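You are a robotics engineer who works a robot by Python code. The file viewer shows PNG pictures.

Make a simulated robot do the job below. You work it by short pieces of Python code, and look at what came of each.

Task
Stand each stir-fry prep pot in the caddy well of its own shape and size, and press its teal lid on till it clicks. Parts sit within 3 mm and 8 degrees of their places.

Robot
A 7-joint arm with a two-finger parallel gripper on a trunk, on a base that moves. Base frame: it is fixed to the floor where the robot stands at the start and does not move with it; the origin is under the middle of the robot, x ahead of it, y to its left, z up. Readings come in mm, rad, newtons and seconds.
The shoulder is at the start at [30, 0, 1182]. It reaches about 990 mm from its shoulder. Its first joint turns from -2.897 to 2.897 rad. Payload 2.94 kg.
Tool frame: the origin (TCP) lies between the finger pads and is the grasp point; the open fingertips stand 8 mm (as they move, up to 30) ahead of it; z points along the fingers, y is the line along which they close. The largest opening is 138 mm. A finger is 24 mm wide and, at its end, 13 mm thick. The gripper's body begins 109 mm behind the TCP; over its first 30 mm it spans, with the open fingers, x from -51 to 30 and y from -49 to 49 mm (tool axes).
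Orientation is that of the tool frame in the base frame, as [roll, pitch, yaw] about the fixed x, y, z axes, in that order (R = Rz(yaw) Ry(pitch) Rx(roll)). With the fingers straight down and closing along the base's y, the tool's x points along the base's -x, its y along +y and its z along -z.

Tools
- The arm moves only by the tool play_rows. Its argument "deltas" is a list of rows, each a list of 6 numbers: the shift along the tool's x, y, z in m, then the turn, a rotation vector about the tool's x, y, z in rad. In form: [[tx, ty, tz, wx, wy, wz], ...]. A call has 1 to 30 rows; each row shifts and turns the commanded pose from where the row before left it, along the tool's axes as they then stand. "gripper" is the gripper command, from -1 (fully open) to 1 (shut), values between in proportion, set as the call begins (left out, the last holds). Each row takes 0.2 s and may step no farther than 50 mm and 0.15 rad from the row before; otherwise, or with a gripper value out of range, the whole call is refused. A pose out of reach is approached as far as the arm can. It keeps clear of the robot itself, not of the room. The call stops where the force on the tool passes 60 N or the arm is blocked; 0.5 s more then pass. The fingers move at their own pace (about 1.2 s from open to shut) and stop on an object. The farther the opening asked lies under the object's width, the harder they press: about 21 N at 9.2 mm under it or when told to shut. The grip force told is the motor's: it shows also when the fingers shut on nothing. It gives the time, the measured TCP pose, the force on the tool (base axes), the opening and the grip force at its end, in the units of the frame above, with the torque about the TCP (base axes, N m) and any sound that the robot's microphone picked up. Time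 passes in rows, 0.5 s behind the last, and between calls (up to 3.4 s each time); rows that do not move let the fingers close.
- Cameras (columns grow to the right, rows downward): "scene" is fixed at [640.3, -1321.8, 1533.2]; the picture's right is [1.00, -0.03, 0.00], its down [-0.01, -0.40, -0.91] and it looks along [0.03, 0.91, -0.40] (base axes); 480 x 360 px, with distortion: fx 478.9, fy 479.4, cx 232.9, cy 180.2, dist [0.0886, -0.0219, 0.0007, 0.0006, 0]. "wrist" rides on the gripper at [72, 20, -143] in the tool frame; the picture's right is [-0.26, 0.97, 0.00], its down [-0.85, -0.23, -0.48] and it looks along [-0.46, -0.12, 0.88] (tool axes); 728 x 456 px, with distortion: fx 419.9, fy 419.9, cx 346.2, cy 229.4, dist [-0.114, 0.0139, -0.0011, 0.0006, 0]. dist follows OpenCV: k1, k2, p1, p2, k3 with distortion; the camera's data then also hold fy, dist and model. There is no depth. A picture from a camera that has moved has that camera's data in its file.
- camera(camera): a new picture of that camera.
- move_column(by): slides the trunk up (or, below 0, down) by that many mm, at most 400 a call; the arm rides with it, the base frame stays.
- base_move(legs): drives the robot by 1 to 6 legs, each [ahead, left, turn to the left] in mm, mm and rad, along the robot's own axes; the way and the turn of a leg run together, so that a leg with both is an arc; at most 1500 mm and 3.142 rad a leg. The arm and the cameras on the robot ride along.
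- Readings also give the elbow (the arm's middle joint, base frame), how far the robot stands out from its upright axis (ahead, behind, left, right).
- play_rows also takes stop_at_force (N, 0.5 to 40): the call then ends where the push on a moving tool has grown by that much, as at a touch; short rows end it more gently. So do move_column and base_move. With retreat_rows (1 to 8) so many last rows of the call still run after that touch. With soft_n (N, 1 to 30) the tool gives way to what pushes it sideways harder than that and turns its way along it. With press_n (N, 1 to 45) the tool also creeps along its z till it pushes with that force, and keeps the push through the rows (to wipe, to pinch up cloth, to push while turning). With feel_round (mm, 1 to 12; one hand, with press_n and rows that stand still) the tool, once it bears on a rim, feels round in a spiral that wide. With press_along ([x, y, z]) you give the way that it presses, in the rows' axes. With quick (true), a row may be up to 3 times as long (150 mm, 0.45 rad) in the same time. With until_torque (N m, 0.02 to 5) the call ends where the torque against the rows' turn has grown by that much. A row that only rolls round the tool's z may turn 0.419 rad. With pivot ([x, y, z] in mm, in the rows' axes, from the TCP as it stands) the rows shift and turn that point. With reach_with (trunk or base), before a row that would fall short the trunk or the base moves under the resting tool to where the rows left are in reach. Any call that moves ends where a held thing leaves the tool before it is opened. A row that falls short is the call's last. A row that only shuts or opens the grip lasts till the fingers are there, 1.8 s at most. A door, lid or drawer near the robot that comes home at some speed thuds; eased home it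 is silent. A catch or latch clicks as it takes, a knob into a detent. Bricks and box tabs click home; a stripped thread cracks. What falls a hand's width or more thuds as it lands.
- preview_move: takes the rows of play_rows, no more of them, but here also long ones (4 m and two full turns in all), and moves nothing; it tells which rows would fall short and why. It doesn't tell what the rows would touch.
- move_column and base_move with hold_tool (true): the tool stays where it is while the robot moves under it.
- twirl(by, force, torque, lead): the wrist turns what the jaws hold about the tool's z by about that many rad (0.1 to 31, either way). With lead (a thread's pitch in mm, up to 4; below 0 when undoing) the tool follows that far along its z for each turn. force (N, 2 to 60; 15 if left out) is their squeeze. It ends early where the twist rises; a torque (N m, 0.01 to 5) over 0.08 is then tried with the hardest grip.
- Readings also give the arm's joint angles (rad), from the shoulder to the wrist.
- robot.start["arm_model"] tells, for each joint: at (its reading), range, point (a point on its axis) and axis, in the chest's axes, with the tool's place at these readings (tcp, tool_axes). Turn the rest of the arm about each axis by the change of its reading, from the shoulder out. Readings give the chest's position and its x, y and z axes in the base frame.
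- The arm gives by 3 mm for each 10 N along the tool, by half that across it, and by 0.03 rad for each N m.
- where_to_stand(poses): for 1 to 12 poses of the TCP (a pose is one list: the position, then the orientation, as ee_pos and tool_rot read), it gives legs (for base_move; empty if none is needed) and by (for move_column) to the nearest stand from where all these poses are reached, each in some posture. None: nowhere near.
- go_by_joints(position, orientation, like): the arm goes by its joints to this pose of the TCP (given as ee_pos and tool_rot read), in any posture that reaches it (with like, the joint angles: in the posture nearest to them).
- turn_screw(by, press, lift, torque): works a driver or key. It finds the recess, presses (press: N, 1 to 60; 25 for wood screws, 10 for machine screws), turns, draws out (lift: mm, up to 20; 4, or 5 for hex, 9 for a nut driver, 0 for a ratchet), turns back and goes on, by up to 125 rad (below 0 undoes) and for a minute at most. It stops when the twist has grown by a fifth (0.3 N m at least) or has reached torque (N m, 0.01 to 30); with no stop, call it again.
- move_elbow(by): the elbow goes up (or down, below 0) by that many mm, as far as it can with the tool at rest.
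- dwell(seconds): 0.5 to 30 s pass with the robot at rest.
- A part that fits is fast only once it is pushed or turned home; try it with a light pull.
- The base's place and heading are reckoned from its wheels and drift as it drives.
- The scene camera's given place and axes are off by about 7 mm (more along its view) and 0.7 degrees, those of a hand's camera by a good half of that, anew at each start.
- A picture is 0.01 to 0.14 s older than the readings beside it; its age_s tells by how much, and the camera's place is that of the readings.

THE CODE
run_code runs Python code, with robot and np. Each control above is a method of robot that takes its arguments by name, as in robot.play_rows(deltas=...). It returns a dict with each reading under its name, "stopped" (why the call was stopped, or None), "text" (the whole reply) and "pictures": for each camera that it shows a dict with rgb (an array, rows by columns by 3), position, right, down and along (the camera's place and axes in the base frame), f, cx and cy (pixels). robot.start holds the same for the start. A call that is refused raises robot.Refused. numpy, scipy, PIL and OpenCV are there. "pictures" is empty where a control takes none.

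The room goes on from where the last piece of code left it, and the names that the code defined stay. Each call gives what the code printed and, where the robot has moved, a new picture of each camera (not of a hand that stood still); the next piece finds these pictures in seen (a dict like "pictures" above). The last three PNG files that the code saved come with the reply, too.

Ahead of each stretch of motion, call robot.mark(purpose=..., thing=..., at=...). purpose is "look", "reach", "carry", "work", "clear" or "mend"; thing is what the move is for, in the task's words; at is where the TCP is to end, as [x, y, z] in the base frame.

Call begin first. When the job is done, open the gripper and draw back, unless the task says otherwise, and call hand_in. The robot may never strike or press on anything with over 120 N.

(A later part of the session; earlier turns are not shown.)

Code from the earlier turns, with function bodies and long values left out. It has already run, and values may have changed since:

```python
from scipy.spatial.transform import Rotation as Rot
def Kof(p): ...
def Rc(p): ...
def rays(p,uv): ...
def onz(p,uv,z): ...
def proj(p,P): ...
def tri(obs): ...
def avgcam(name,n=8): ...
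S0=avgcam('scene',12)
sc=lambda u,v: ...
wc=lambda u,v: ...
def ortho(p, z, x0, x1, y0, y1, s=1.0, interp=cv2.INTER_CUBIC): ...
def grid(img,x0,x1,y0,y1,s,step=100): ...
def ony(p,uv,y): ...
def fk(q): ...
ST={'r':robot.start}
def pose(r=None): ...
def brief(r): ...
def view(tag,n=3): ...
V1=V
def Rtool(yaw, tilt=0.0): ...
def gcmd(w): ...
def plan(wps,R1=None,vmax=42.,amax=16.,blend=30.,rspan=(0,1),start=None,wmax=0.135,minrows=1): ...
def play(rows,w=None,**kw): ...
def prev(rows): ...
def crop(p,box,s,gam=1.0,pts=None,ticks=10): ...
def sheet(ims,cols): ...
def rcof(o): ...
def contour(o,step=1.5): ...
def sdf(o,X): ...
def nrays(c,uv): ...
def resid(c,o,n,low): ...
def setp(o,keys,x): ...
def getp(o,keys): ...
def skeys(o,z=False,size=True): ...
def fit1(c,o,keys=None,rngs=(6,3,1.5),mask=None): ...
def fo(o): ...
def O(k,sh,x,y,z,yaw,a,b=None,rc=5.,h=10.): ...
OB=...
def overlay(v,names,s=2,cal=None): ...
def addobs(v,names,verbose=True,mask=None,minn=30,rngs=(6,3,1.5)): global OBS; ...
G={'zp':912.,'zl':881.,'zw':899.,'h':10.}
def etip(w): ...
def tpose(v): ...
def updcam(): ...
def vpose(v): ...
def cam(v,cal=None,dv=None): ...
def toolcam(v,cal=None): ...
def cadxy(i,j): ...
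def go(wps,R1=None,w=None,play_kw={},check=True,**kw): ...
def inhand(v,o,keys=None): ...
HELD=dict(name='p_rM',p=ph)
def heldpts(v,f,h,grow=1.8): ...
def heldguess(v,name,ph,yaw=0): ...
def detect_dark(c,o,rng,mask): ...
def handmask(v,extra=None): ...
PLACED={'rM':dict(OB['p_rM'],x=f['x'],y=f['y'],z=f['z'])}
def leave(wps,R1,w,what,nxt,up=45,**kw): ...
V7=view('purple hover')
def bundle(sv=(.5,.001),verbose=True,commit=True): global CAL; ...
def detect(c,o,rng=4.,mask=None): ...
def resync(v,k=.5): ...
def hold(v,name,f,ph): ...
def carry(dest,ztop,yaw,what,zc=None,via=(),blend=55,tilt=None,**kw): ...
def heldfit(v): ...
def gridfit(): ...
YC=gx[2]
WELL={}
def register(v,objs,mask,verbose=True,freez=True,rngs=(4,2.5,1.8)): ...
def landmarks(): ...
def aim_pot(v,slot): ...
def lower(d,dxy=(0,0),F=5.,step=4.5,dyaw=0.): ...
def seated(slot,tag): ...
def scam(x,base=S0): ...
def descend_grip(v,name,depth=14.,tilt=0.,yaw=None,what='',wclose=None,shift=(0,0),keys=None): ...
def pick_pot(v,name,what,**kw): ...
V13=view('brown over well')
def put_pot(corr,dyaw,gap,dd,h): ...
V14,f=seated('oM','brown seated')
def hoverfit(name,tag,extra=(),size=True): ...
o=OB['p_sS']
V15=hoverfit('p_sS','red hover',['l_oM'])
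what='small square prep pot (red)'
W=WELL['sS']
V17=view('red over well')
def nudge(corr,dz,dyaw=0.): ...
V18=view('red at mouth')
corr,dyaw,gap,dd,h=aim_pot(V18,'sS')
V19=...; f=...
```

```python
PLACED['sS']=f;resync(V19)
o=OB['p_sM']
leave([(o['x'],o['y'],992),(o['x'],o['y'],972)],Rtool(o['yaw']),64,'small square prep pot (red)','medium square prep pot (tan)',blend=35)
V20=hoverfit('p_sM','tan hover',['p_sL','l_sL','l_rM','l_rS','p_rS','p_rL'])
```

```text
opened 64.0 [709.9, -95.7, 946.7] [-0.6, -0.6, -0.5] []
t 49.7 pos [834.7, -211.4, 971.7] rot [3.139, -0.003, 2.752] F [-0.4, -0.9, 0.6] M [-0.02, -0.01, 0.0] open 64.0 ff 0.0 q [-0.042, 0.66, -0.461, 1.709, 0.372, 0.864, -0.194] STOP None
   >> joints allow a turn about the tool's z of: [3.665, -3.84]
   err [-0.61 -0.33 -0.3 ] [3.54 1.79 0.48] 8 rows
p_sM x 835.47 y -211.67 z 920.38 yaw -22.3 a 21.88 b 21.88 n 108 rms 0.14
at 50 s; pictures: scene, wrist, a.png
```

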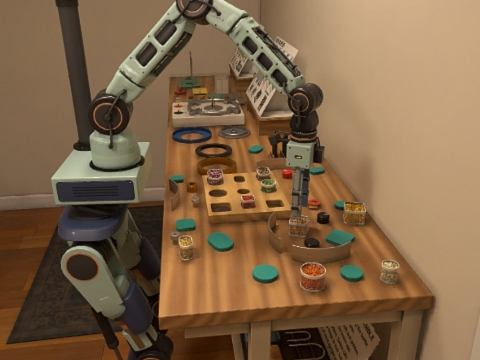

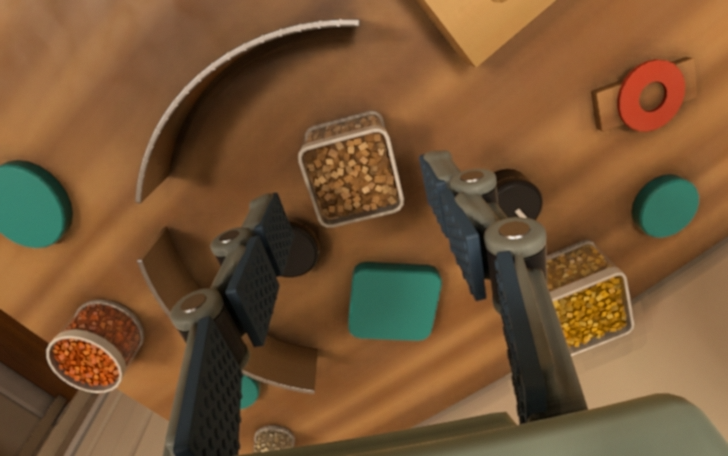

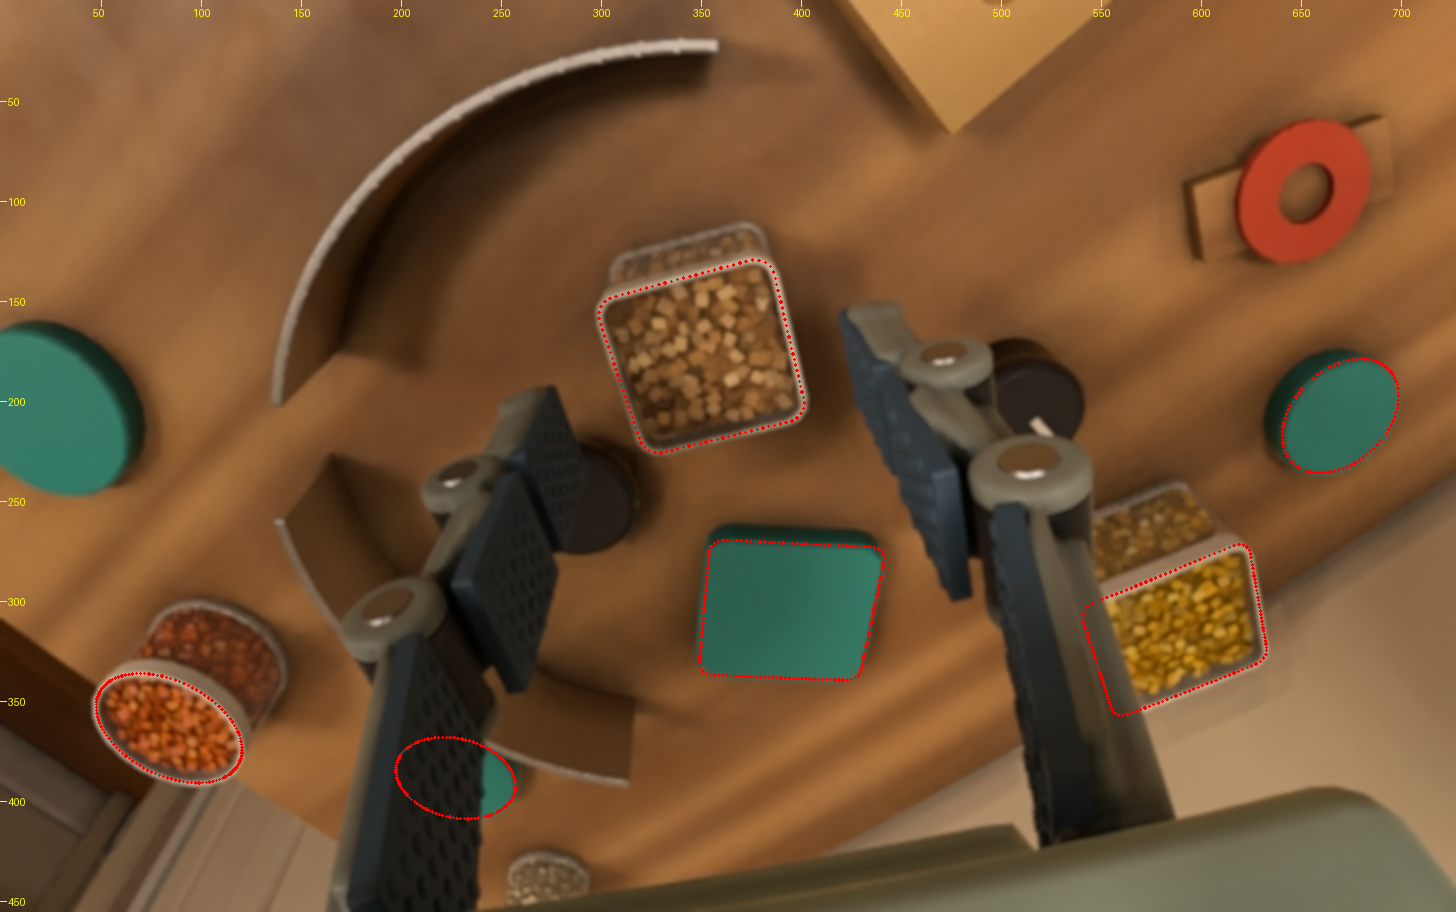

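```python
def set_pot(slot,tag,lim=1.9):
    v=view(tag+' over well');a=aim_pot(v,slot)
    if np.linalg.norm(a[0])>lim:
        if np.linalg.norm(a[0])>6: print('too far off');return None,None
        nudge(a[0],a[2]-4,a[1]);v=view(tag+' at mouth');a=aim_pot(v,slot)
        if np.linalg.norm(a[0])>lim: print('still off');return None,None
    put_pot(*a)
    return seated(slot,tag+' seated')
what='medium square prep pot (tan)'
V21=pick_pot(V20,'p_sM',what)
W=WELL['sM'];carry((W['x'],W['y']),G['zw']+42+14,W['yaw']-HELD['dyaw'],what+' to its caddy well',zc=1008,blend=40)
V22,f=set_pot('sM','tan')
```

```text
p_sM x 835.47 y -211.67 z 920.38 yaw -22.3 a 21.88 b 21.88 n 108 rms 0.14
t 50.7 pos [836.0, -211.1, 935.4] rot [3.139, -0.003, 2.752] F [0.4, 0.1, -1.2] M [0.01, -0.02, 0.02] open 64.0 ff 0.1 q [-0.017, 0.719, -0.429, 1.721, 0.4, 0.792, -0.216] STOP None
   >> joints allow a turn about the tool's z of: [3.665, -3.84]
   err [ 0.53  0.57 -0.62] [3.54 1.79 0.16] 4 rows
t 51.5 pos [836.0, -211.1, 935.5] rot [3.139, -0.001, 2.752] F [0.2, -0.8, 1.4] M [0.0, -0.01, 0.02] open 44.7 ff 21.0 q [-0.017, 0.719, -0.429, 1.721, 0.4, 0.792, -0.216] STOP None
   >> mean force: [0.04, -0.09, 0.14]
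   >> joints allow a turn about the tool's z of: [3.665, -3.84]
held x 835.16 y -212.11 z 920.37 yaw -22.2 a 21.88 b 21.88 n 90 rms 0.23 [ 0.36 -0.26 15.84]
t 53.7 pos [786.5, -86.9, 977.8] rot [3.141, 0.003, -3.052] F [-0.3, -0.2, 0.2] M [-0.02, -0.01, 0.01] open 44.7 ff 20.8 q [-0.248, 0.469, -0.372, 1.979, 0.248, 0.731, -0.363] STOP None
   >> joints allow a turn about the tool's z of: [4.014, -3.665]
   err [-0.39  1.   -1.14] [ 0.86 -2.94  0.27] 8 rows
reg [-0.63  0.84  0.18] -0.1 {'w_sM': (36, -0.49, 1.0)}
pot x 786.50 y -86.34 z 962.79 yaw 5.2 a 21.88 b 21.88 n 92 rms 0.29 in hand [ 0.39 -0.21 15.78] foot-top along,left 0.39 -0.59 28 dyaw deg -0.0
corr for top [ 0.05 -1.85] gap 13.679263196796
t 56.2 pos [787.5, -89.9, 946.1] rot [3.141, 0.003, -3.052] F [0.2, 0.1, 0.2] M [0.02, 0.03, -0.02] open 44.7 ff 21.2 q [-0.213, 0.536, -0.339, 1.99, 0.283, 0.656, -0.396] STOP stopped in row 9: the force on the tool changed by as much as was asked; the commanded pose now lies on the row's line, as far along as the tool got
   >> joints allow a turn about the tool's z of: [4.014, -3.665]
   >> stopped in row 9: the force on the tool changed by as much as was asked; the commanded pose now lies on the row's line, as far along as the tool got
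   went down 31.7
Traceback (most recent call last):
  File "code37", line 9, in set_pot
    return seated(slot,tag+' seated')
  File "code28", line 16, in seated
    c,d=register(v,L,M)
        ~~~~~~~~^^^^^^^
  File "code27", line 27, in register
    d=least_squares(fun,d,x_scale=[1,1,1,.003]).x
      ~~~~~~~~~~~~~^^^^^^^^^^^^^^^^^^^^^^^^^^^^
  File "code27", line 25, in fun
    c=cam(v,dv=mk(d));r=[resid(c,o,n,low)/.35 for k,o,n,low in ob];r=np.concatenate(r)
                                                                     ~~~~~~~~~~~~~~^^^
ValueError: need at least one array to concatenate
at 56 s; pictures: scene, wrist, b.png
```

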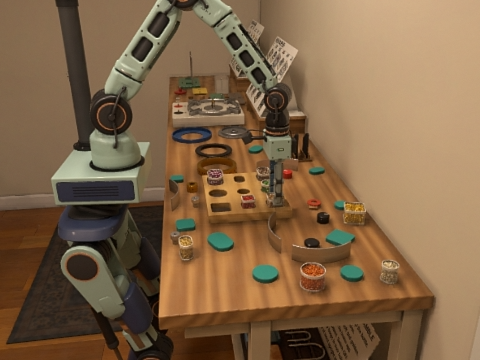

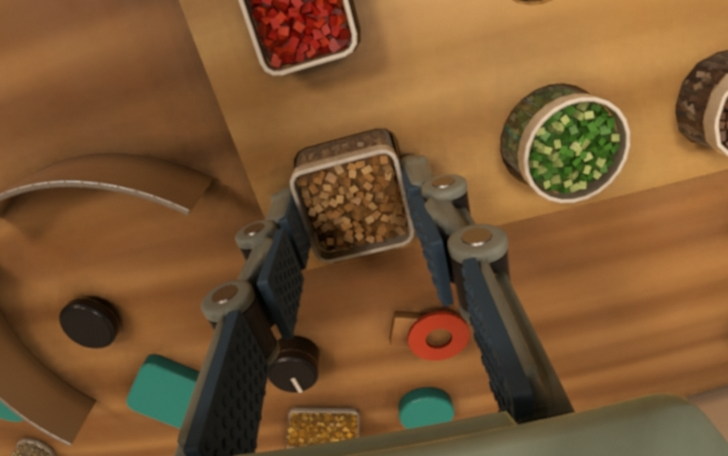

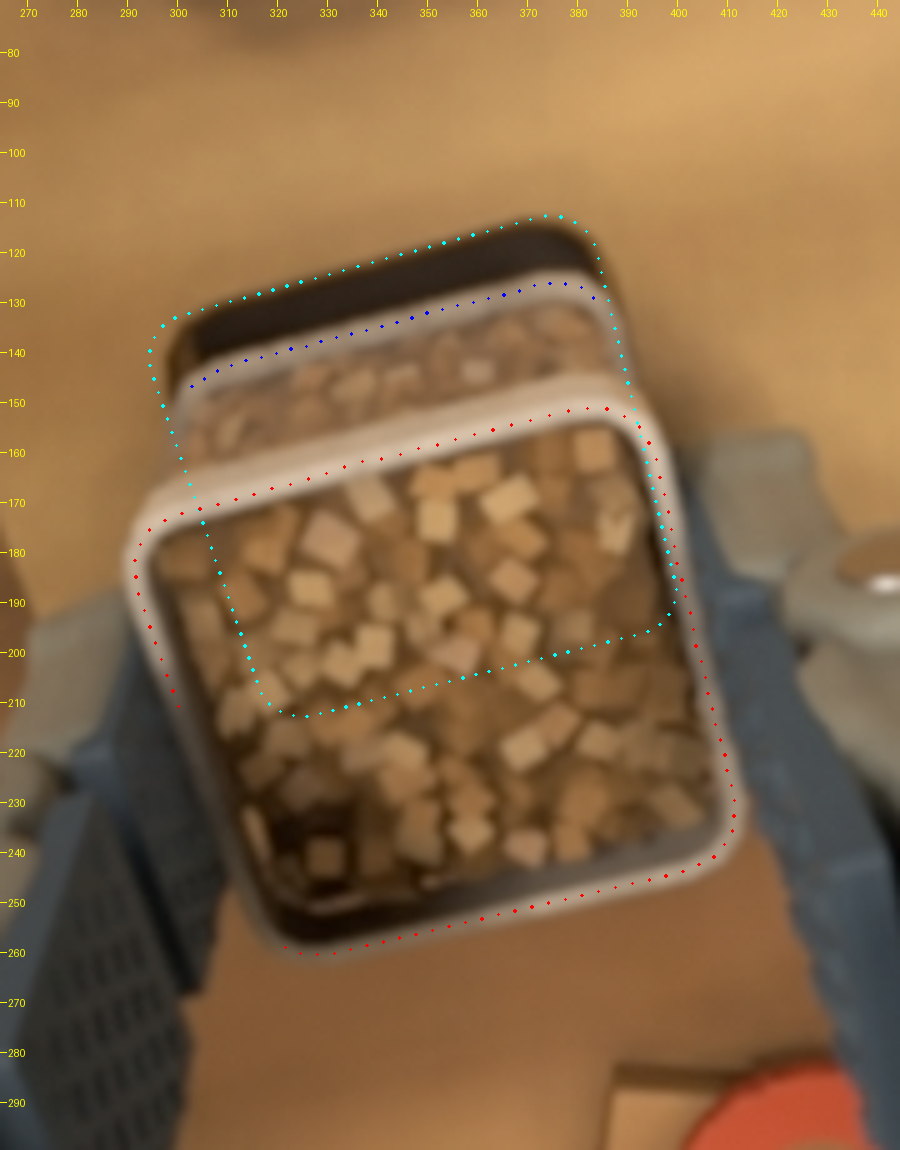

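```python
def landmarks():
    L={'w_'+k:WELL[k] for k in WELL if k not in PLACED}
    L.update({'p_'+k:PLACED[k] for k in PLACED if k not in LIDDED})
    L.update({'l_'+k:LIDDED[k] for k in LIDDED})
    return L
LIDDED={}
# re-measure the released pots in views that were registered on empty wells
for v in (V17,V18,V13):
    c,d=register(v,{'w_'+k:WELL[k] for k in ('rS','oS','sL','rL','sM')},v['mask'],verbose=False)
    for k in ('rM','oM','oL'):
        if v is V13 and k=='oM': continue
        o,uv=fit1(c,dict(PLACED[k],z=930.8),keys=skeys(PLACED[k],size=False),mask=v['mask'],rngs=(3,1.5))
        if o['n']>30: print(v['tag'],k,fo(o),round(o['x']-WELL[k]['x'],2),round(o['y']-WELL[k]['y'],2))
for k in PLACED: PLACED[k]['z']=930.8;print(k,fo(PLACED[k]))
V22,f=seated('sM','tan seated')
ZT=G['zl']-G['h'];print('table',ZT)
print(onz(cam(V20),[(430,424),(640,296),(720,245)],ZT),onz(cam(V7),[(5,105),(190,252),(430,413)],ZT),onz(cam(V1),[(302,435),(590,365)],ZT))
crop(S0,(330,180,450,330),8,ticks=10).save('a.png')
```

```text
red over well rM x 776.97 y 5.58 z 930.80 yaw 0.0 a 21.77 b 21.77 n 79 rms 0.19 -1.04 0.21
red over well oM x 770.12 y 98.56 z 930.80 yaw 95.1 a 30.94 b 19.24 n 73 rms 0.32 0.66 -0.36
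red at mouth rM x 777.08 y 5.64 z 930.80 yaw 0.0 a 21.77 b 21.77 n 78 rms 0.15 -0.92 0.27
red at mouth oM x 770.21 y 98.69 z 930.80 yaw 95.1 a 30.94 b 19.24 n 62 rms 0.30 0.75 -0.23
brown over well oL x 614.90 y 85.47 z 930.80 yaw 95.1 a 37.34 b 23.18 n 132 rms 0.48 1.1 0.77
rM x 778.25 y 4.84 z 930.80 yaw 0.0 a 21.77 b 21.77 n 90 rms 0.07
oL x 615.07 y 85.87 z 930.80 yaw 95.3 a 37.34 b 23.18 n 121 rms 0.56
oM x 770.43 y 98.36 z 930.80 yaw 95.1 a 30.94 b 19.24 n 98 rms 0.48
sS x 708.68 y -95.56 z 930.80 yaw 5.3 a 17.26 b 17.26 n 67 rms 0.24
reg [-0.55  0.01 -0.17] -9.3 {'p_rM': (88, -0.13, 0.23), 'p_sS': (47, 0.31, 0.4)}
seated x 787.02 y -89.88 z 930.63 yaw 4.7 a 21.88 b 21.88 n 92 rms 0.32 in hand [ 0.43 -0.2  15.62] off well 0.47 -1.69
table 878.5737578263698
[[1074.64 -305.26  878.57]
 [1053.83 -104.07  878.57]
 [1050.2   -37.01  878.57]] [[1051.48 -104.17  878.57]
 [1045.83   38.7   878.57]
 [1024.57  281.13  878.57]] [[1080.91 -475.61  878.57]
 [1050.24  -23.58  878.57]]
at 56 s; pictures: a.png
```

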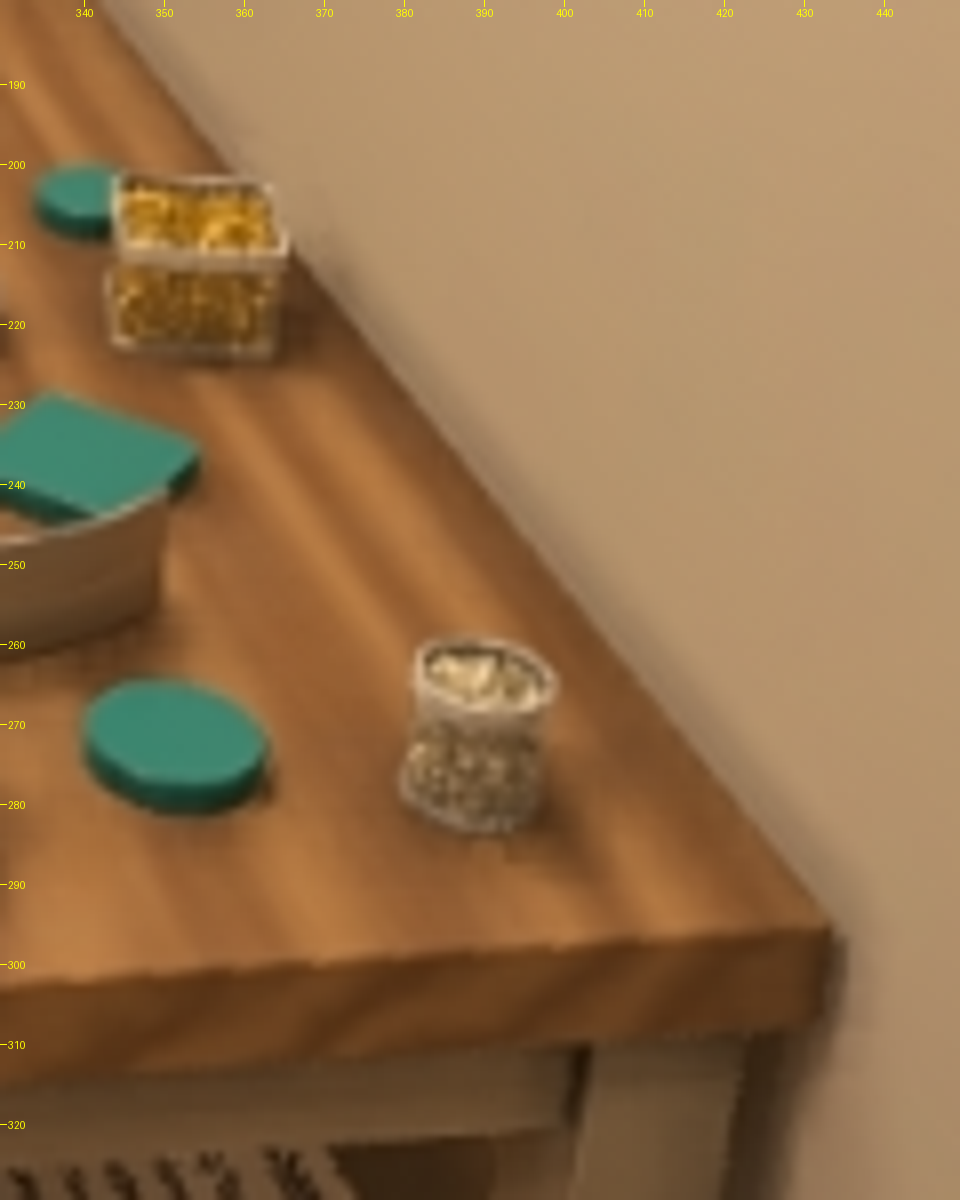

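```python
PLACED['sM']=f;PLACED['rM'].update(x=777.0,y=5.6);PLACED['oM'].update(x=770.15,y=98.6);PLACED['oL'].update(x=614.9,y=85.5)
def pv(poses):
    p,R=ST['cmd'];rows=[]
    for q,Rq in poses:
        q=np.array(q,float);rows.append([float(x) for x in (*(R.T@(q-p)/1000),*Rot.from_matrix(R.T@Rq).as_rotvec())]);p,R=q,Rq
    print(robot.preview_move(deltas=rows)['text'])
t=np.radians(12);Rg=Rtool(np.radians(-10.3),t);p=ST['cmd'][0]
for hd in (-84.8,95.2):
    Rp=Rtool(np.radians(hd),t)
    pv([(p+[0,0,45],ST['cmd'][1]),((995,-148,992),Rg),((995,-148,935),Rg),((995,-148,1015),Rg),((631,-102,1015),Rp),((631,-102,940),Rp)])
```

```text
every row is in reach
every row is in reach
at 56 s; pictures: scene, wrist
```

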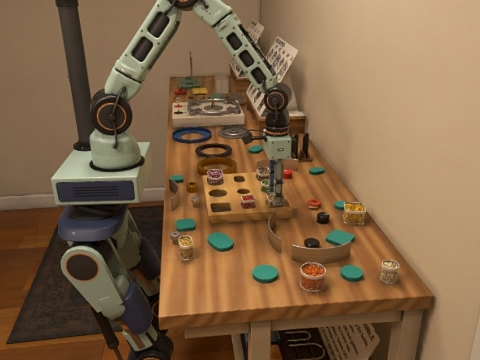

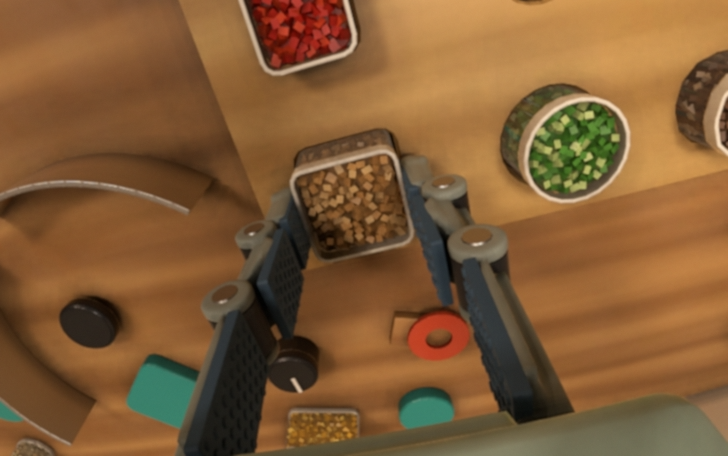

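```python
resync(V22);o=OB['p_sL'];t=np.radians(12)
leave([(o['x']-3,o['y'],992),(o['x']-3,o['y'],972)],Rtool(o['yaw'],t),74,'medium square prep pot (tan)','large square prep pot (corn)',blend=35,rspan=(.1,.85))
V23=hoverfit('p_sL','corn hover',['l_sL','l_rM','l_rS','p_rS'])
```

```text
opened 74.0 [787.5, -90.0, 946.1] [0.9, 0.3, 0.3] []
t 59.2 pos [995.4, -148.1, 971.2] rot [3.141, 0.21, 2.955] F [-0.6, -0.3, -0.6] M [0.01, 0.02, 0.0] open 74.0 ff 0.1 q [-0.089, 0.857, -0.361, 1.318, 0.358, 0.817, -0.164] STOP None
   >> joints allow a turn about the tool's z of: [3.491, -3.491]
   err [-0.05  0.37 -0.8 ] [ 0.47 -0.66 -4.25] 9 rows
p_sL x 999.47 y -149.40 z 920.38 yaw -10.5 a 26.35 b 26.35 n 132 rms 0.14
at 59 s; pictures: scene, wrist, a.png
```

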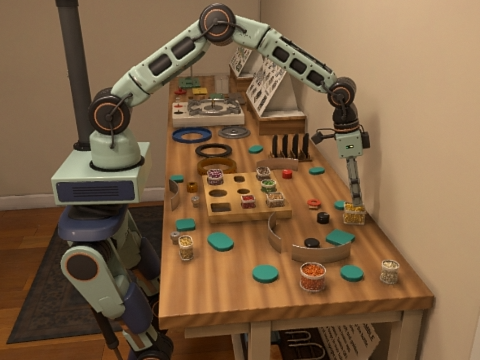

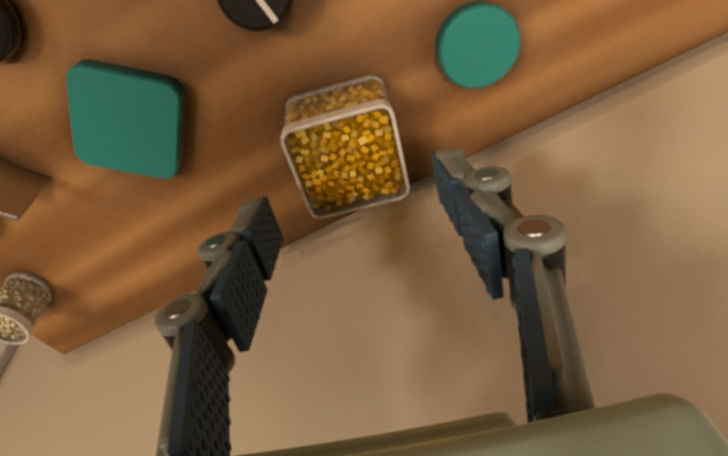

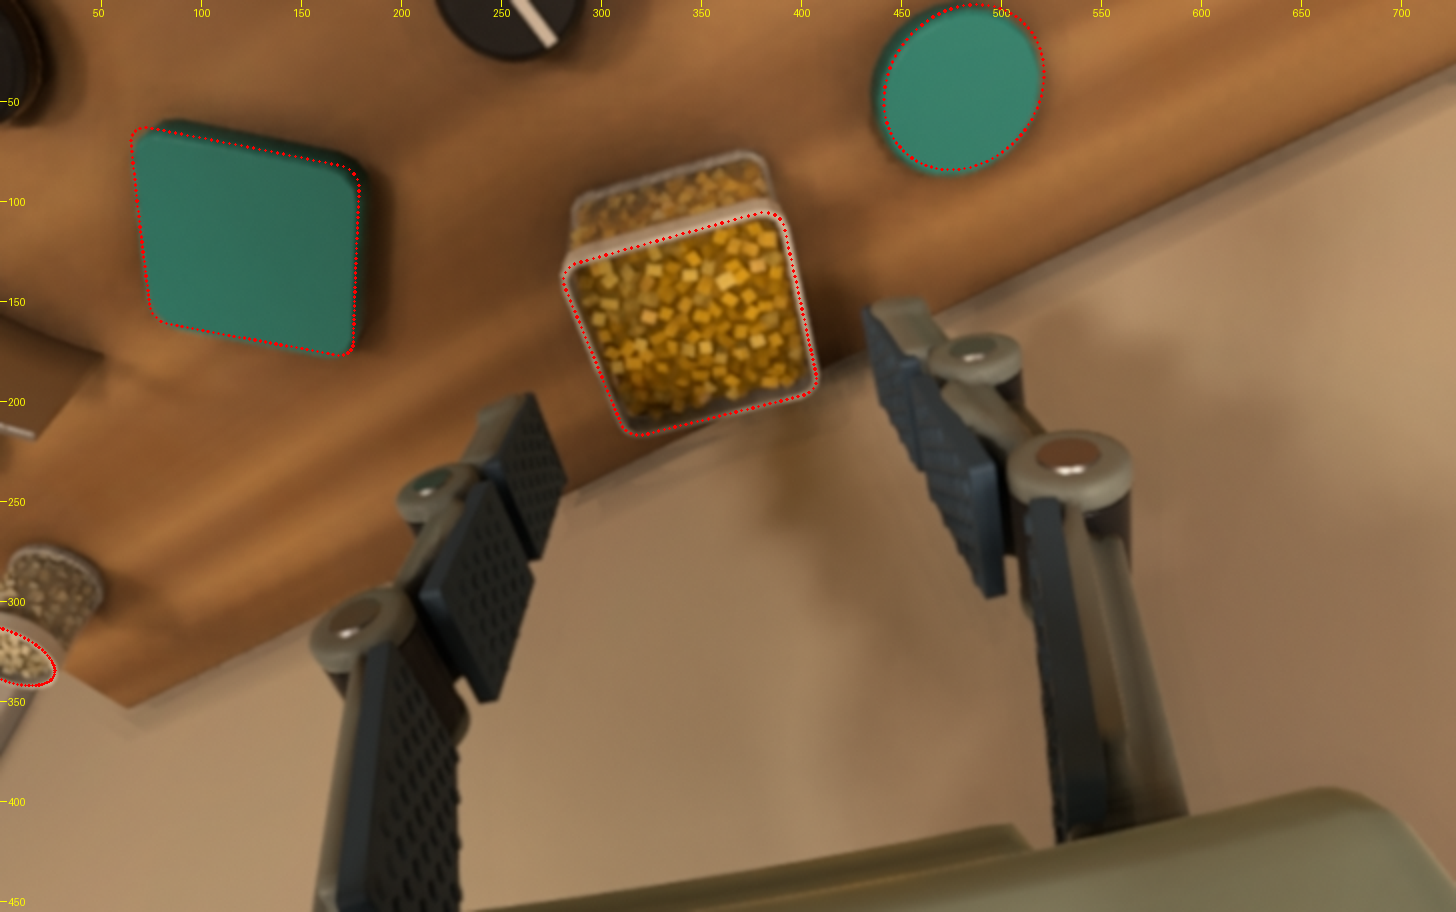

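```python
what='large square prep pot (corn)'
V24=pick_pot(V23,'p_sL',what,tilt=t,depth=16.5)
W=WELL['sL']
HELD['dyaw']-=np.pi/2   # the same square, a quarter turn on
carry((W['x'],W['y']),G['zw']+42+14,W['yaw']-HELD['dyaw'],what+' to its caddy well',zc=1015)
V25=view('corn over well');a=aim_pot(V25,'sL')
```

```text
p_sL x 999.47 y -149.40 z 920.38 yaw -10.5 a 26.35 b 26.35 n 132 rms 0.14
t 60.3 pos [996.8, -148.9, 934.5] rot [-3.14, 0.21, 2.957] F [-0.4, 0.1, 0.4] M [-0.02, 0.02, 0.01] open 74.0 ff 0.2 q [-0.091, 0.916, -0.363, 1.33, 0.4, 0.754, -0.194] STOP None
   >> joints allow a turn about the tool's z of: [3.491, -3.665]
   err [ 0.23 -0.04 -0.3 ] [-1.63 -0.27 -1.03] 4 rows
t 61.1 pos [996.7, -148.9, 934.9] rot [-3.14, 0.21, 2.957] F [-0.4, 0.0, 0.3] M [-0.01, -0.02, -0.01] open 54.1 ff 20.9 q [-0.091, 0.915, -0.363, 1.33, 0.398, 0.752, -0.194] STOP None
   >> mean force: [0.07, -0.15, 0.06]
   >> joints allow a turn about the tool's z of: [3.491, -3.665]
held x 999.82 y -149.55 z 920.38 yaw -10.6 a 26.35 b 26.35 n 116 rms 0.53 [-0.1  -0.29 15.12]
t 65.1 pos [629.9, -107.2, 979.5] rot [3.138, 0.211, -1.478] F [0.7, 0.7, -1.3] M [0.02, 0.0, 0.01] open 54.1 ff 21.0 q [0.417, 0.194, 0.082, 2.416, 0.291, 0.646, -2.244] STOP None
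   >> joints allow a turn about the tool's z of: [6.109, -0.873]
   err [-1.01 -1.54  1.62] [1.23 3.64 1.55] 18 rows
reg [ 1.07 -1.2  -0.45] -1.9 {'w_sL': (44, 0.44, 0.97), 'w_rL': (59, 0.03, 0.59), 'w_oS': (88, -0.36, 0.64), 'p_rM': (55, 0.21, 0.38), 'p_oL': (132, 0.05, 0.42), 'p_sS': (72, 0.12, 0.36), 'p_sM': (108, -0.01, 0.96)}
pot x 629.52 y -104.18 z 963.87 yaw 5.2 a 26.35 b 26.35 n 132 rms 0.31 in hand [-0.17 -0.07 15.25] foot-top along,left 0.37 0.13 35 dyaw deg 0.07
corr for top [1.38 1.77] gap 14.766522447291322
at 65 s; pictures: scene, wrist, b.png
```

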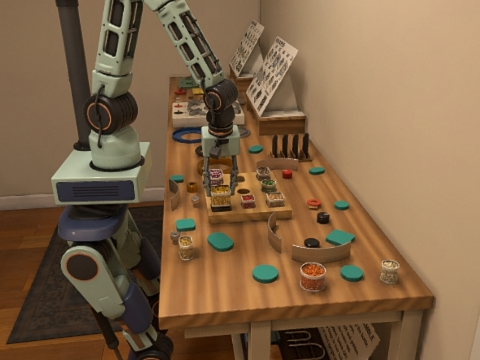

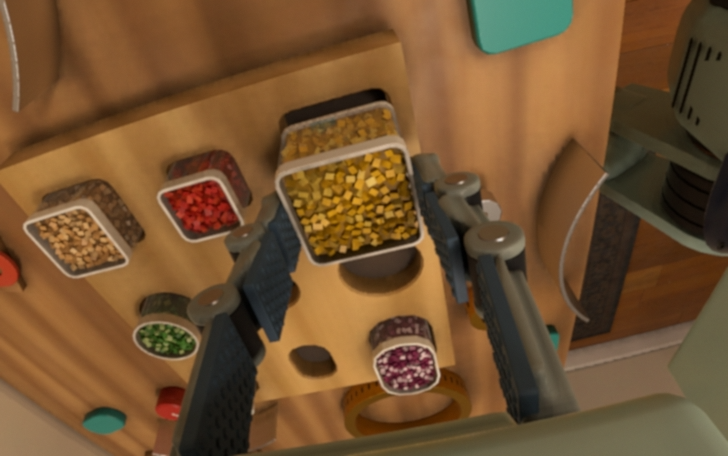

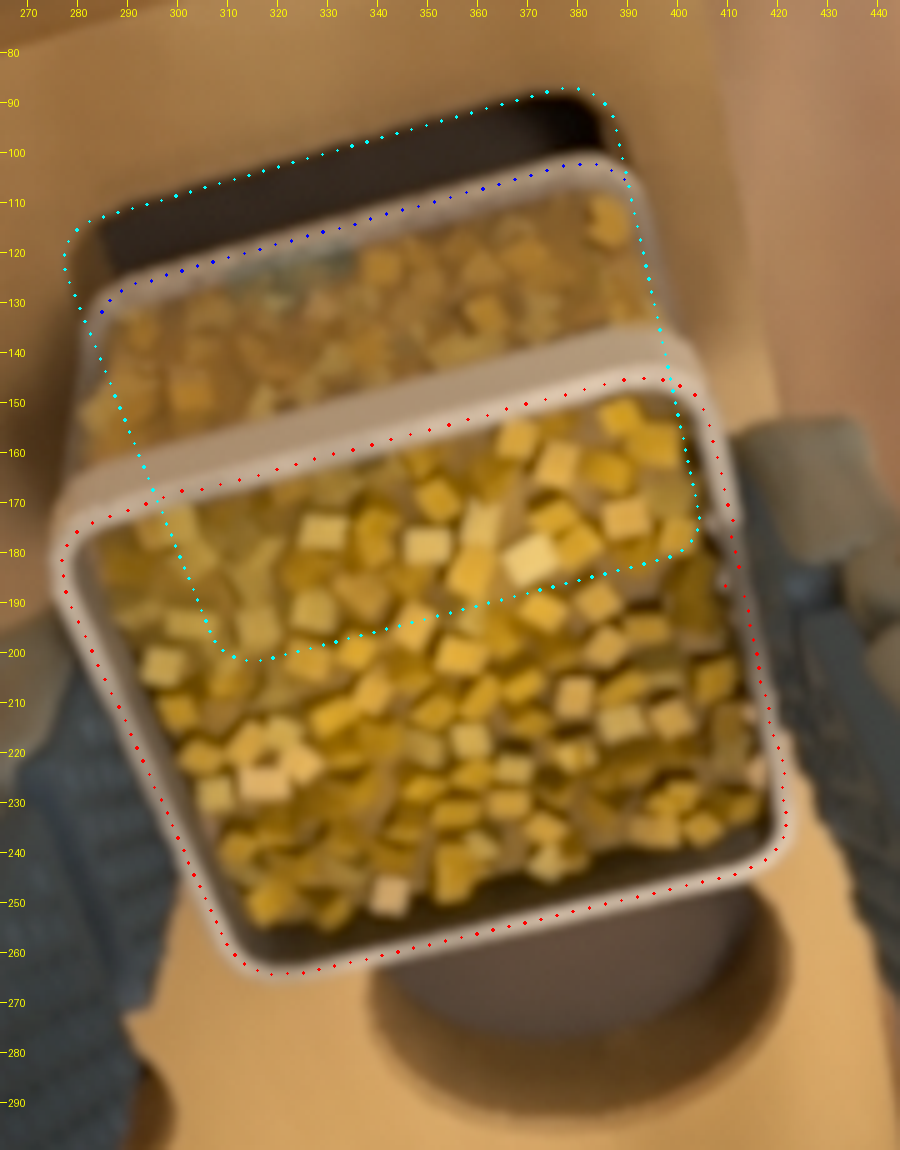

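```python
nudge(a[0],a[2]-4,a[1]);V26=view('corn at mouth');a=aim_pot(V26,'sL')
if np.linalg.norm(a[0])<1.9:
    put_pot(*a);V27,f=seated('sL','corn seated')
```

```text
t 65.9 pos [632.3, -104.7, 967.3] rot [3.138, 0.211, -1.48] F [-0.2, -0.1, -1.1] M [-0.01, -0.02, 0.02] open 54.1 ff 21.3 q [0.414, 0.227, 0.087, 2.419, 0.302, 0.609, -2.25] STOP None
   >> joints allow a turn about the tool's z of: [6.109, -2.094]
   err [ 0.01 -0.81  0.19] [ 1.23  3.64 -1.59] 2 rows
reg [ 0.24 -1.08  1.11] -0.9 {'w_sL': (50, 0.62, 1.05), 'w_rL': (82, 0.04, 0.51), 'w_rS': (15, -0.1, 0.09), 'w_oS': (81, -0.32, 0.69), 'p_rM': (54, 0.2, 0.4), 'p_oL': (132, -0.01, 0.45), 'p_sS': (69, 0.08, 0.34), 'p_sM': (108, -0.03, 1.06)}
pot x 631.17 y -102.33 z 953.32 yaw 5.0 a 26.35 b 26.35 n 131 rms 0.30 in hand [-0.17 -0.07 15.28] foot-top along,left 0.47 0.22 35 dyaw deg 0.17
corr for top [-0.27 -0.08] gap 4.209873012849016
t 67.9 pos [631.3, -104.1, 947.0] rot [3.139, 0.21, -1.471] F [0.4, -0.4, 0.6] M [0.0, -0.07, 0.01] open 54.1 ff 20.8 q [0.386, 0.29, 0.056, 2.431, 0.344, 0.539, -2.309] STOP stopped in row 7: the force on the tool changed by as much as was asked; the commanded pose now lies on the row's line, as far along as the tool got
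   >> joints allow a turn about the tool's z of: [6.109, -2.094]
   >> stopped in row 7: the force on the tool changed by as much as was asked; the commanded pose now lies on the row's line, as far along as the tool got
   went down 20.3
reg [ 0.44 -1.56 -0.08] -1.9 {'w_rL': (100, 0.31, 0.42), 'w_rS': (18, -0.06, 0.26), 'w_oS': (83, -0.31, 0.7), 'p_rM': (56, 0.21, 0.43), 'p_oL': (96, -0.05, 0.36), 'p_sS': (63, 0.09, 0.42), 'p_sM': (89, 0.19, 1.08)}
seated x 630.11 y -102.22 z 931.08 yaw 5.6 a 26.35 b 26.35 n 132 rms 0.16 in hand [-0.24 -0.09 15.42] off well -0.79 0.2
at 68 s; pictures: scene, wrist, b.png
```

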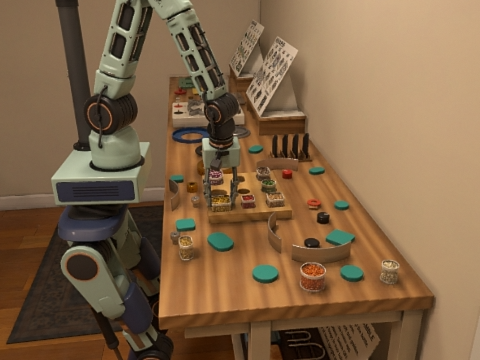

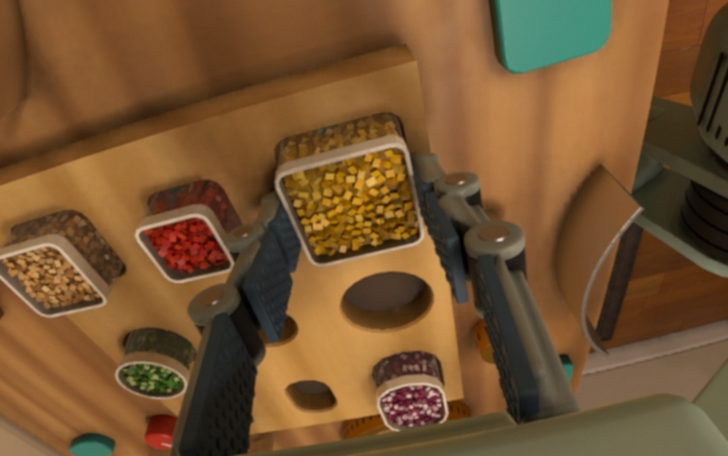

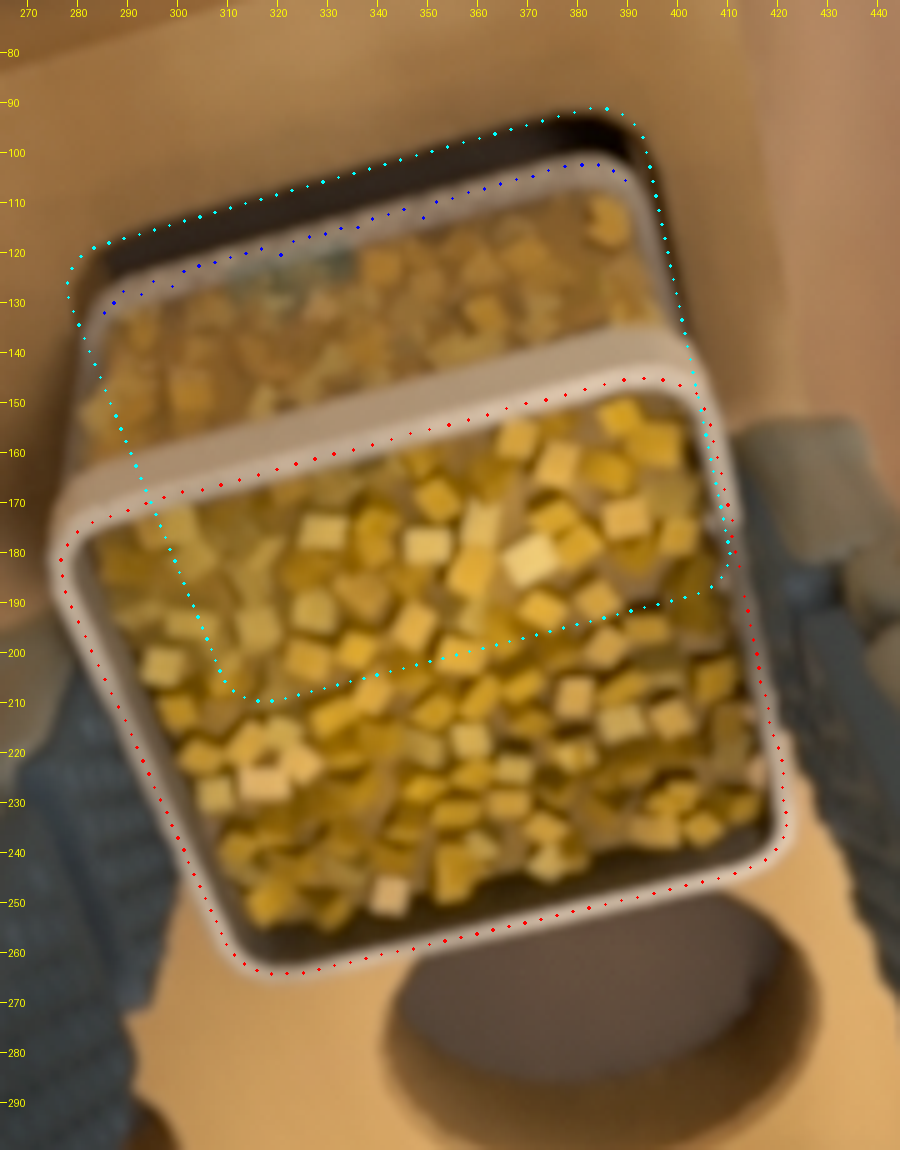

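```python
PLACED['sL']=f;resync(V27)
c,d=register(V25,{k:o for k,o in landmarks().items() if k not in('p_sM','p_sL')},V25['mask'],verbose=False)
PLACED['sM']=fit1(c,PLACED['sM'],keys=['x','y','yaw'],rngs=(3,1.5))[0];print('sM',fo(PLACED['sM']))
o=OB['p_rL']
leave([(o['x'],o['y'],992),(o['x'],o['y'],972)],Rtool(np.radians(40)),72,'large square prep pot (corn)','large round prep pot (orange)',blend=40)
V28=hoverfit('p_rL','orange hover',['l_sL','l_rM','l_rS','p_rS','l_rL'])
```

```text
sM x 787.01 y -88.93 z 930.63 yaw 5.2 a 21.88 b 21.88 n 108 rms 0.19
opened 72.1 [631.2, -104.0, 946.9] [0.1, -0.7, 1.2] []
t 71.5 pos [830.7, -440.1, 970.4] rot [3.141, 0.004, -2.443] F [-0.8, -0.2, 0.0] M [-0.01, 0.02, 0.01] open 72.1 ff 0.2 q [0.494, 0.887, -0.3, 1.229, 0.271, 1.065, -1.52] STOP None
   >> joints allow a turn about the tool's z of: [4.887, -2.094]
   err [ 1.4  -0.94 -1.6 ] [ 3.03 -2.68  0.46] 13 rows
p_rL x 829.30 y -439.23 z 920.38 yaw 0.0 a 26.22 b 26.22 n 108 rms 0.16
at 71 s; pictures: scene, wrist, a.png
```

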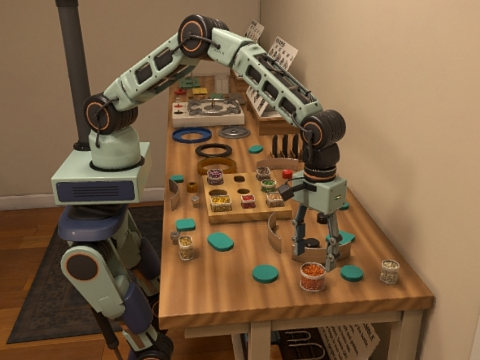

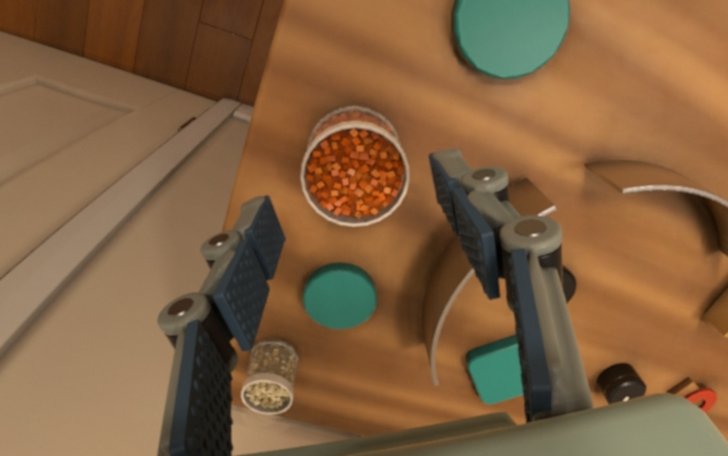

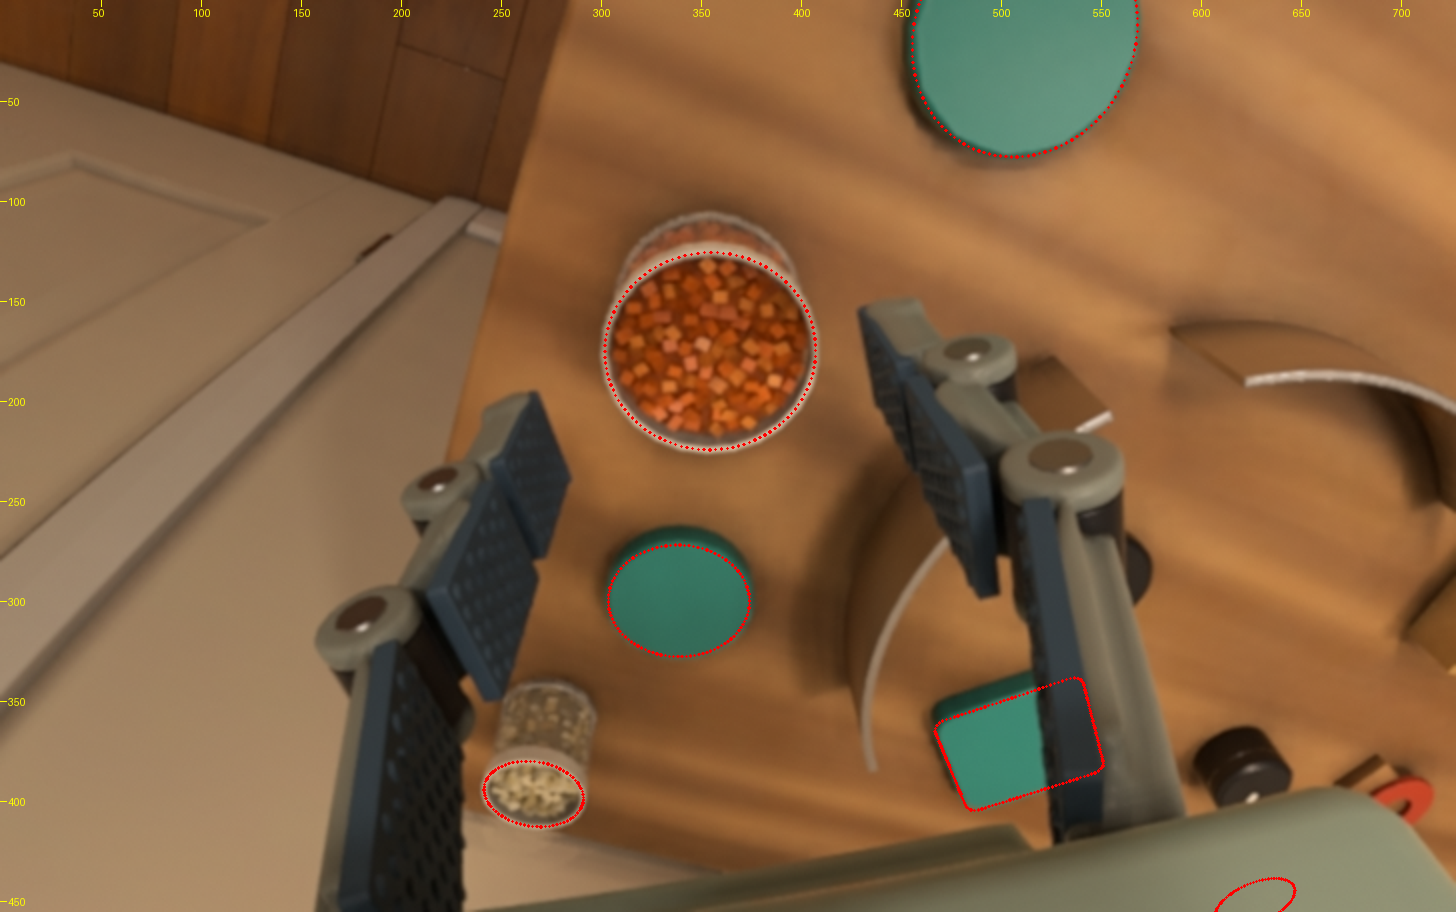

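```python
what='large round prep pot (orange)'
V29=pick_pot(V28,'p_rL',what)
W=WELL['rL']
r=carry((W['x'],W['y']),G['zw']+42+14,YC,what+' to its caddy well',zc=1018)
if r is not None: V30,f=set_pot('rL','orange')
```

```text
p_rL x 829.30 y -439.23 z 920.38 yaw 0.0 a 26.22 b 26.22 n 108 rms 0.16
t 72.7 pos [829.2, -438.9, 934.7] rot [3.139, -0.002, -2.443] F [0.6, -0.2, 0.4] M [0.01, 0.04, 0.02] open 72.1 ff 0.0 q [0.499, 0.935, -0.288, 1.244, 0.272, 1.004, -1.524] STOP None
   >> joints allow a turn about the tool's z of: [4.887, -2.094]
   err [-0.1   0.33 -0.76] [0.7  3.2  0.18] 4 rows
t 73.4 pos [829.1, -439.0, 934.9] rot [3.14, -0.004, -2.445] F [-0.4, -0.4, 1.8] M [-0.03, 0.03, -0.01] open 53.5 ff 20.8 q [0.496, 0.934, -0.29, 1.25, 0.271, 0.997, -1.52] STOP None
   >> mean force: [0.05, -0.19, 0.29]
   >> joints allow a turn about the tool's z of: [4.887, -2.094]
held x 828.99 y -438.73 z 919.77 yaw 0.0 a 26.22 b 26.22 n 104 rms 0.17 [ 0.06 -0.09 14.96]
t 77.1 pos [620.9, -11.1, 977.1] rot [-3.141, 0.003, -3.046] F [0.2, 0.0, 0.2] M [0.02, 0.0, -0.03] open 53.5 ff 20.9 q [-0.414, 0.12, -0.243, 2.501, 0.058, 0.522, 0.028] STOP None
   >> joints allow a turn about the tool's z of: [4.014, -3.142]
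   err [-1.51 -2.33 -0.96] [-0.31 -3.04  4.48] 16 rows
reg [-0.68  0.67  0.05] -0.4 {'w_rL': (38, 0.2, 0.24), 'w_rS': (66, 0.05, 0.24), 'w_oS': (56, 0.18, 0.34), 'p_rM': (88, 0.02, 0.24), 'p_oL': (132, -0.0, 0.58), 'p_oM': (45, 0.07, 0.71), 'p_sM': (48, -0.35, 0.35), 'p_sL': (105, -0.24, 0.36)}
pot x 620.96 y -10.41 z 962.43 yaw -34.8 a 26.22 b 26.22 n 93 rms 0.25 in hand [ 0.2  -0.21 14.78] foot-top along,left 0.54 -0.26 34 dyaw deg 0.0
corr for top [1.39 1.55] gap 13.324762045613284
t 77.8 pos [625.2, -8.4, 968.4] rot [-3.14, 0.001, -3.046] F [0.6, -0.4, -0.6] M [0.0, 0.0, 0.01] open 53.5 ff 20.8 q [-0.412, 0.155, -0.234, 2.499, 0.073, 0.492, 0.019] STOP None
   >> joints allow a turn about the tool's z of: [4.014, -4.189]
   err [ 1.4  -1.18 -0.34] [-1.49 -1.14  4.48] 2 rows
reg [-1.1   0.4   0.01] 0.1 {'w_rL': (45, 0.31, 0.22), 'w_rS': (71, 0.13, 0.23), 'w_oS': (56, 0.27, 0.45), 'p_rM': (87, 0.02, 0.24), 'p_oL': (130, -0.01, 0.6), 'p_oM': (45, 0.01, 0.65), 'p_sM': (41, -0.43, 0.24), 'p_sL': (108, -0.25, 0.41)}
pot x 623.50 y -7.82 z 953.17 yaw -34.8 a 26.22 b 26.22 n 93 rms 0.24 in hand [ 0.18 -0.21 14.84] foot-top along,left 0.59 -0.37 34 dyaw deg 0.0
corr for top [-1.15 -1.04] gap 4.06641600920284
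t 79.8 pos [623.3, -7.8, 944.4] rot [-3.14, 0.003, -3.046] F [0.1, 0.4, 0.3] M [-0.04, -0.03, -0.01] open 53.5 ff 20.8 q [-0.386, 0.225, -0.215, 2.515, 0.117, 0.407, -0.026] STOP stopped in row 7: the force on the tool changed by as much as was asked; the commanded pose now lies on the row's line, as far along as the tool got
   >> joints allow a turn about the tool's z of: [4.014, -4.189]
   >> stopped in row 7: the force on the tool changed by as much as was asked; the commanded pose now lies on the row's line, as far along as the tool got
   went down 24.0
reg [-1.17 -1.35  0.72] -1.2 {'w_rS': (78, 0.25, 0.32), 'w_oS': (62, 0.27, 0.4), 'p_rM': (31, -0.21, 0.34), 'p_oL': (127, 0.06, 0.68), 'p_oM': (34, -0.64, 0.6), 'p_sM': (10, -0.79, 0.17), 'p_sL': (107, -0.23, 0.32)}
seated x 622.32 y -9.50 z 930.82 yaw -34.8 a 26.22 b 26.22 n 93 rms 0.17 in hand [ 0.03 -0.2  14.91] off well -0.03 -0.64
at 80 s; pictures: scene, wrist, b.png
```

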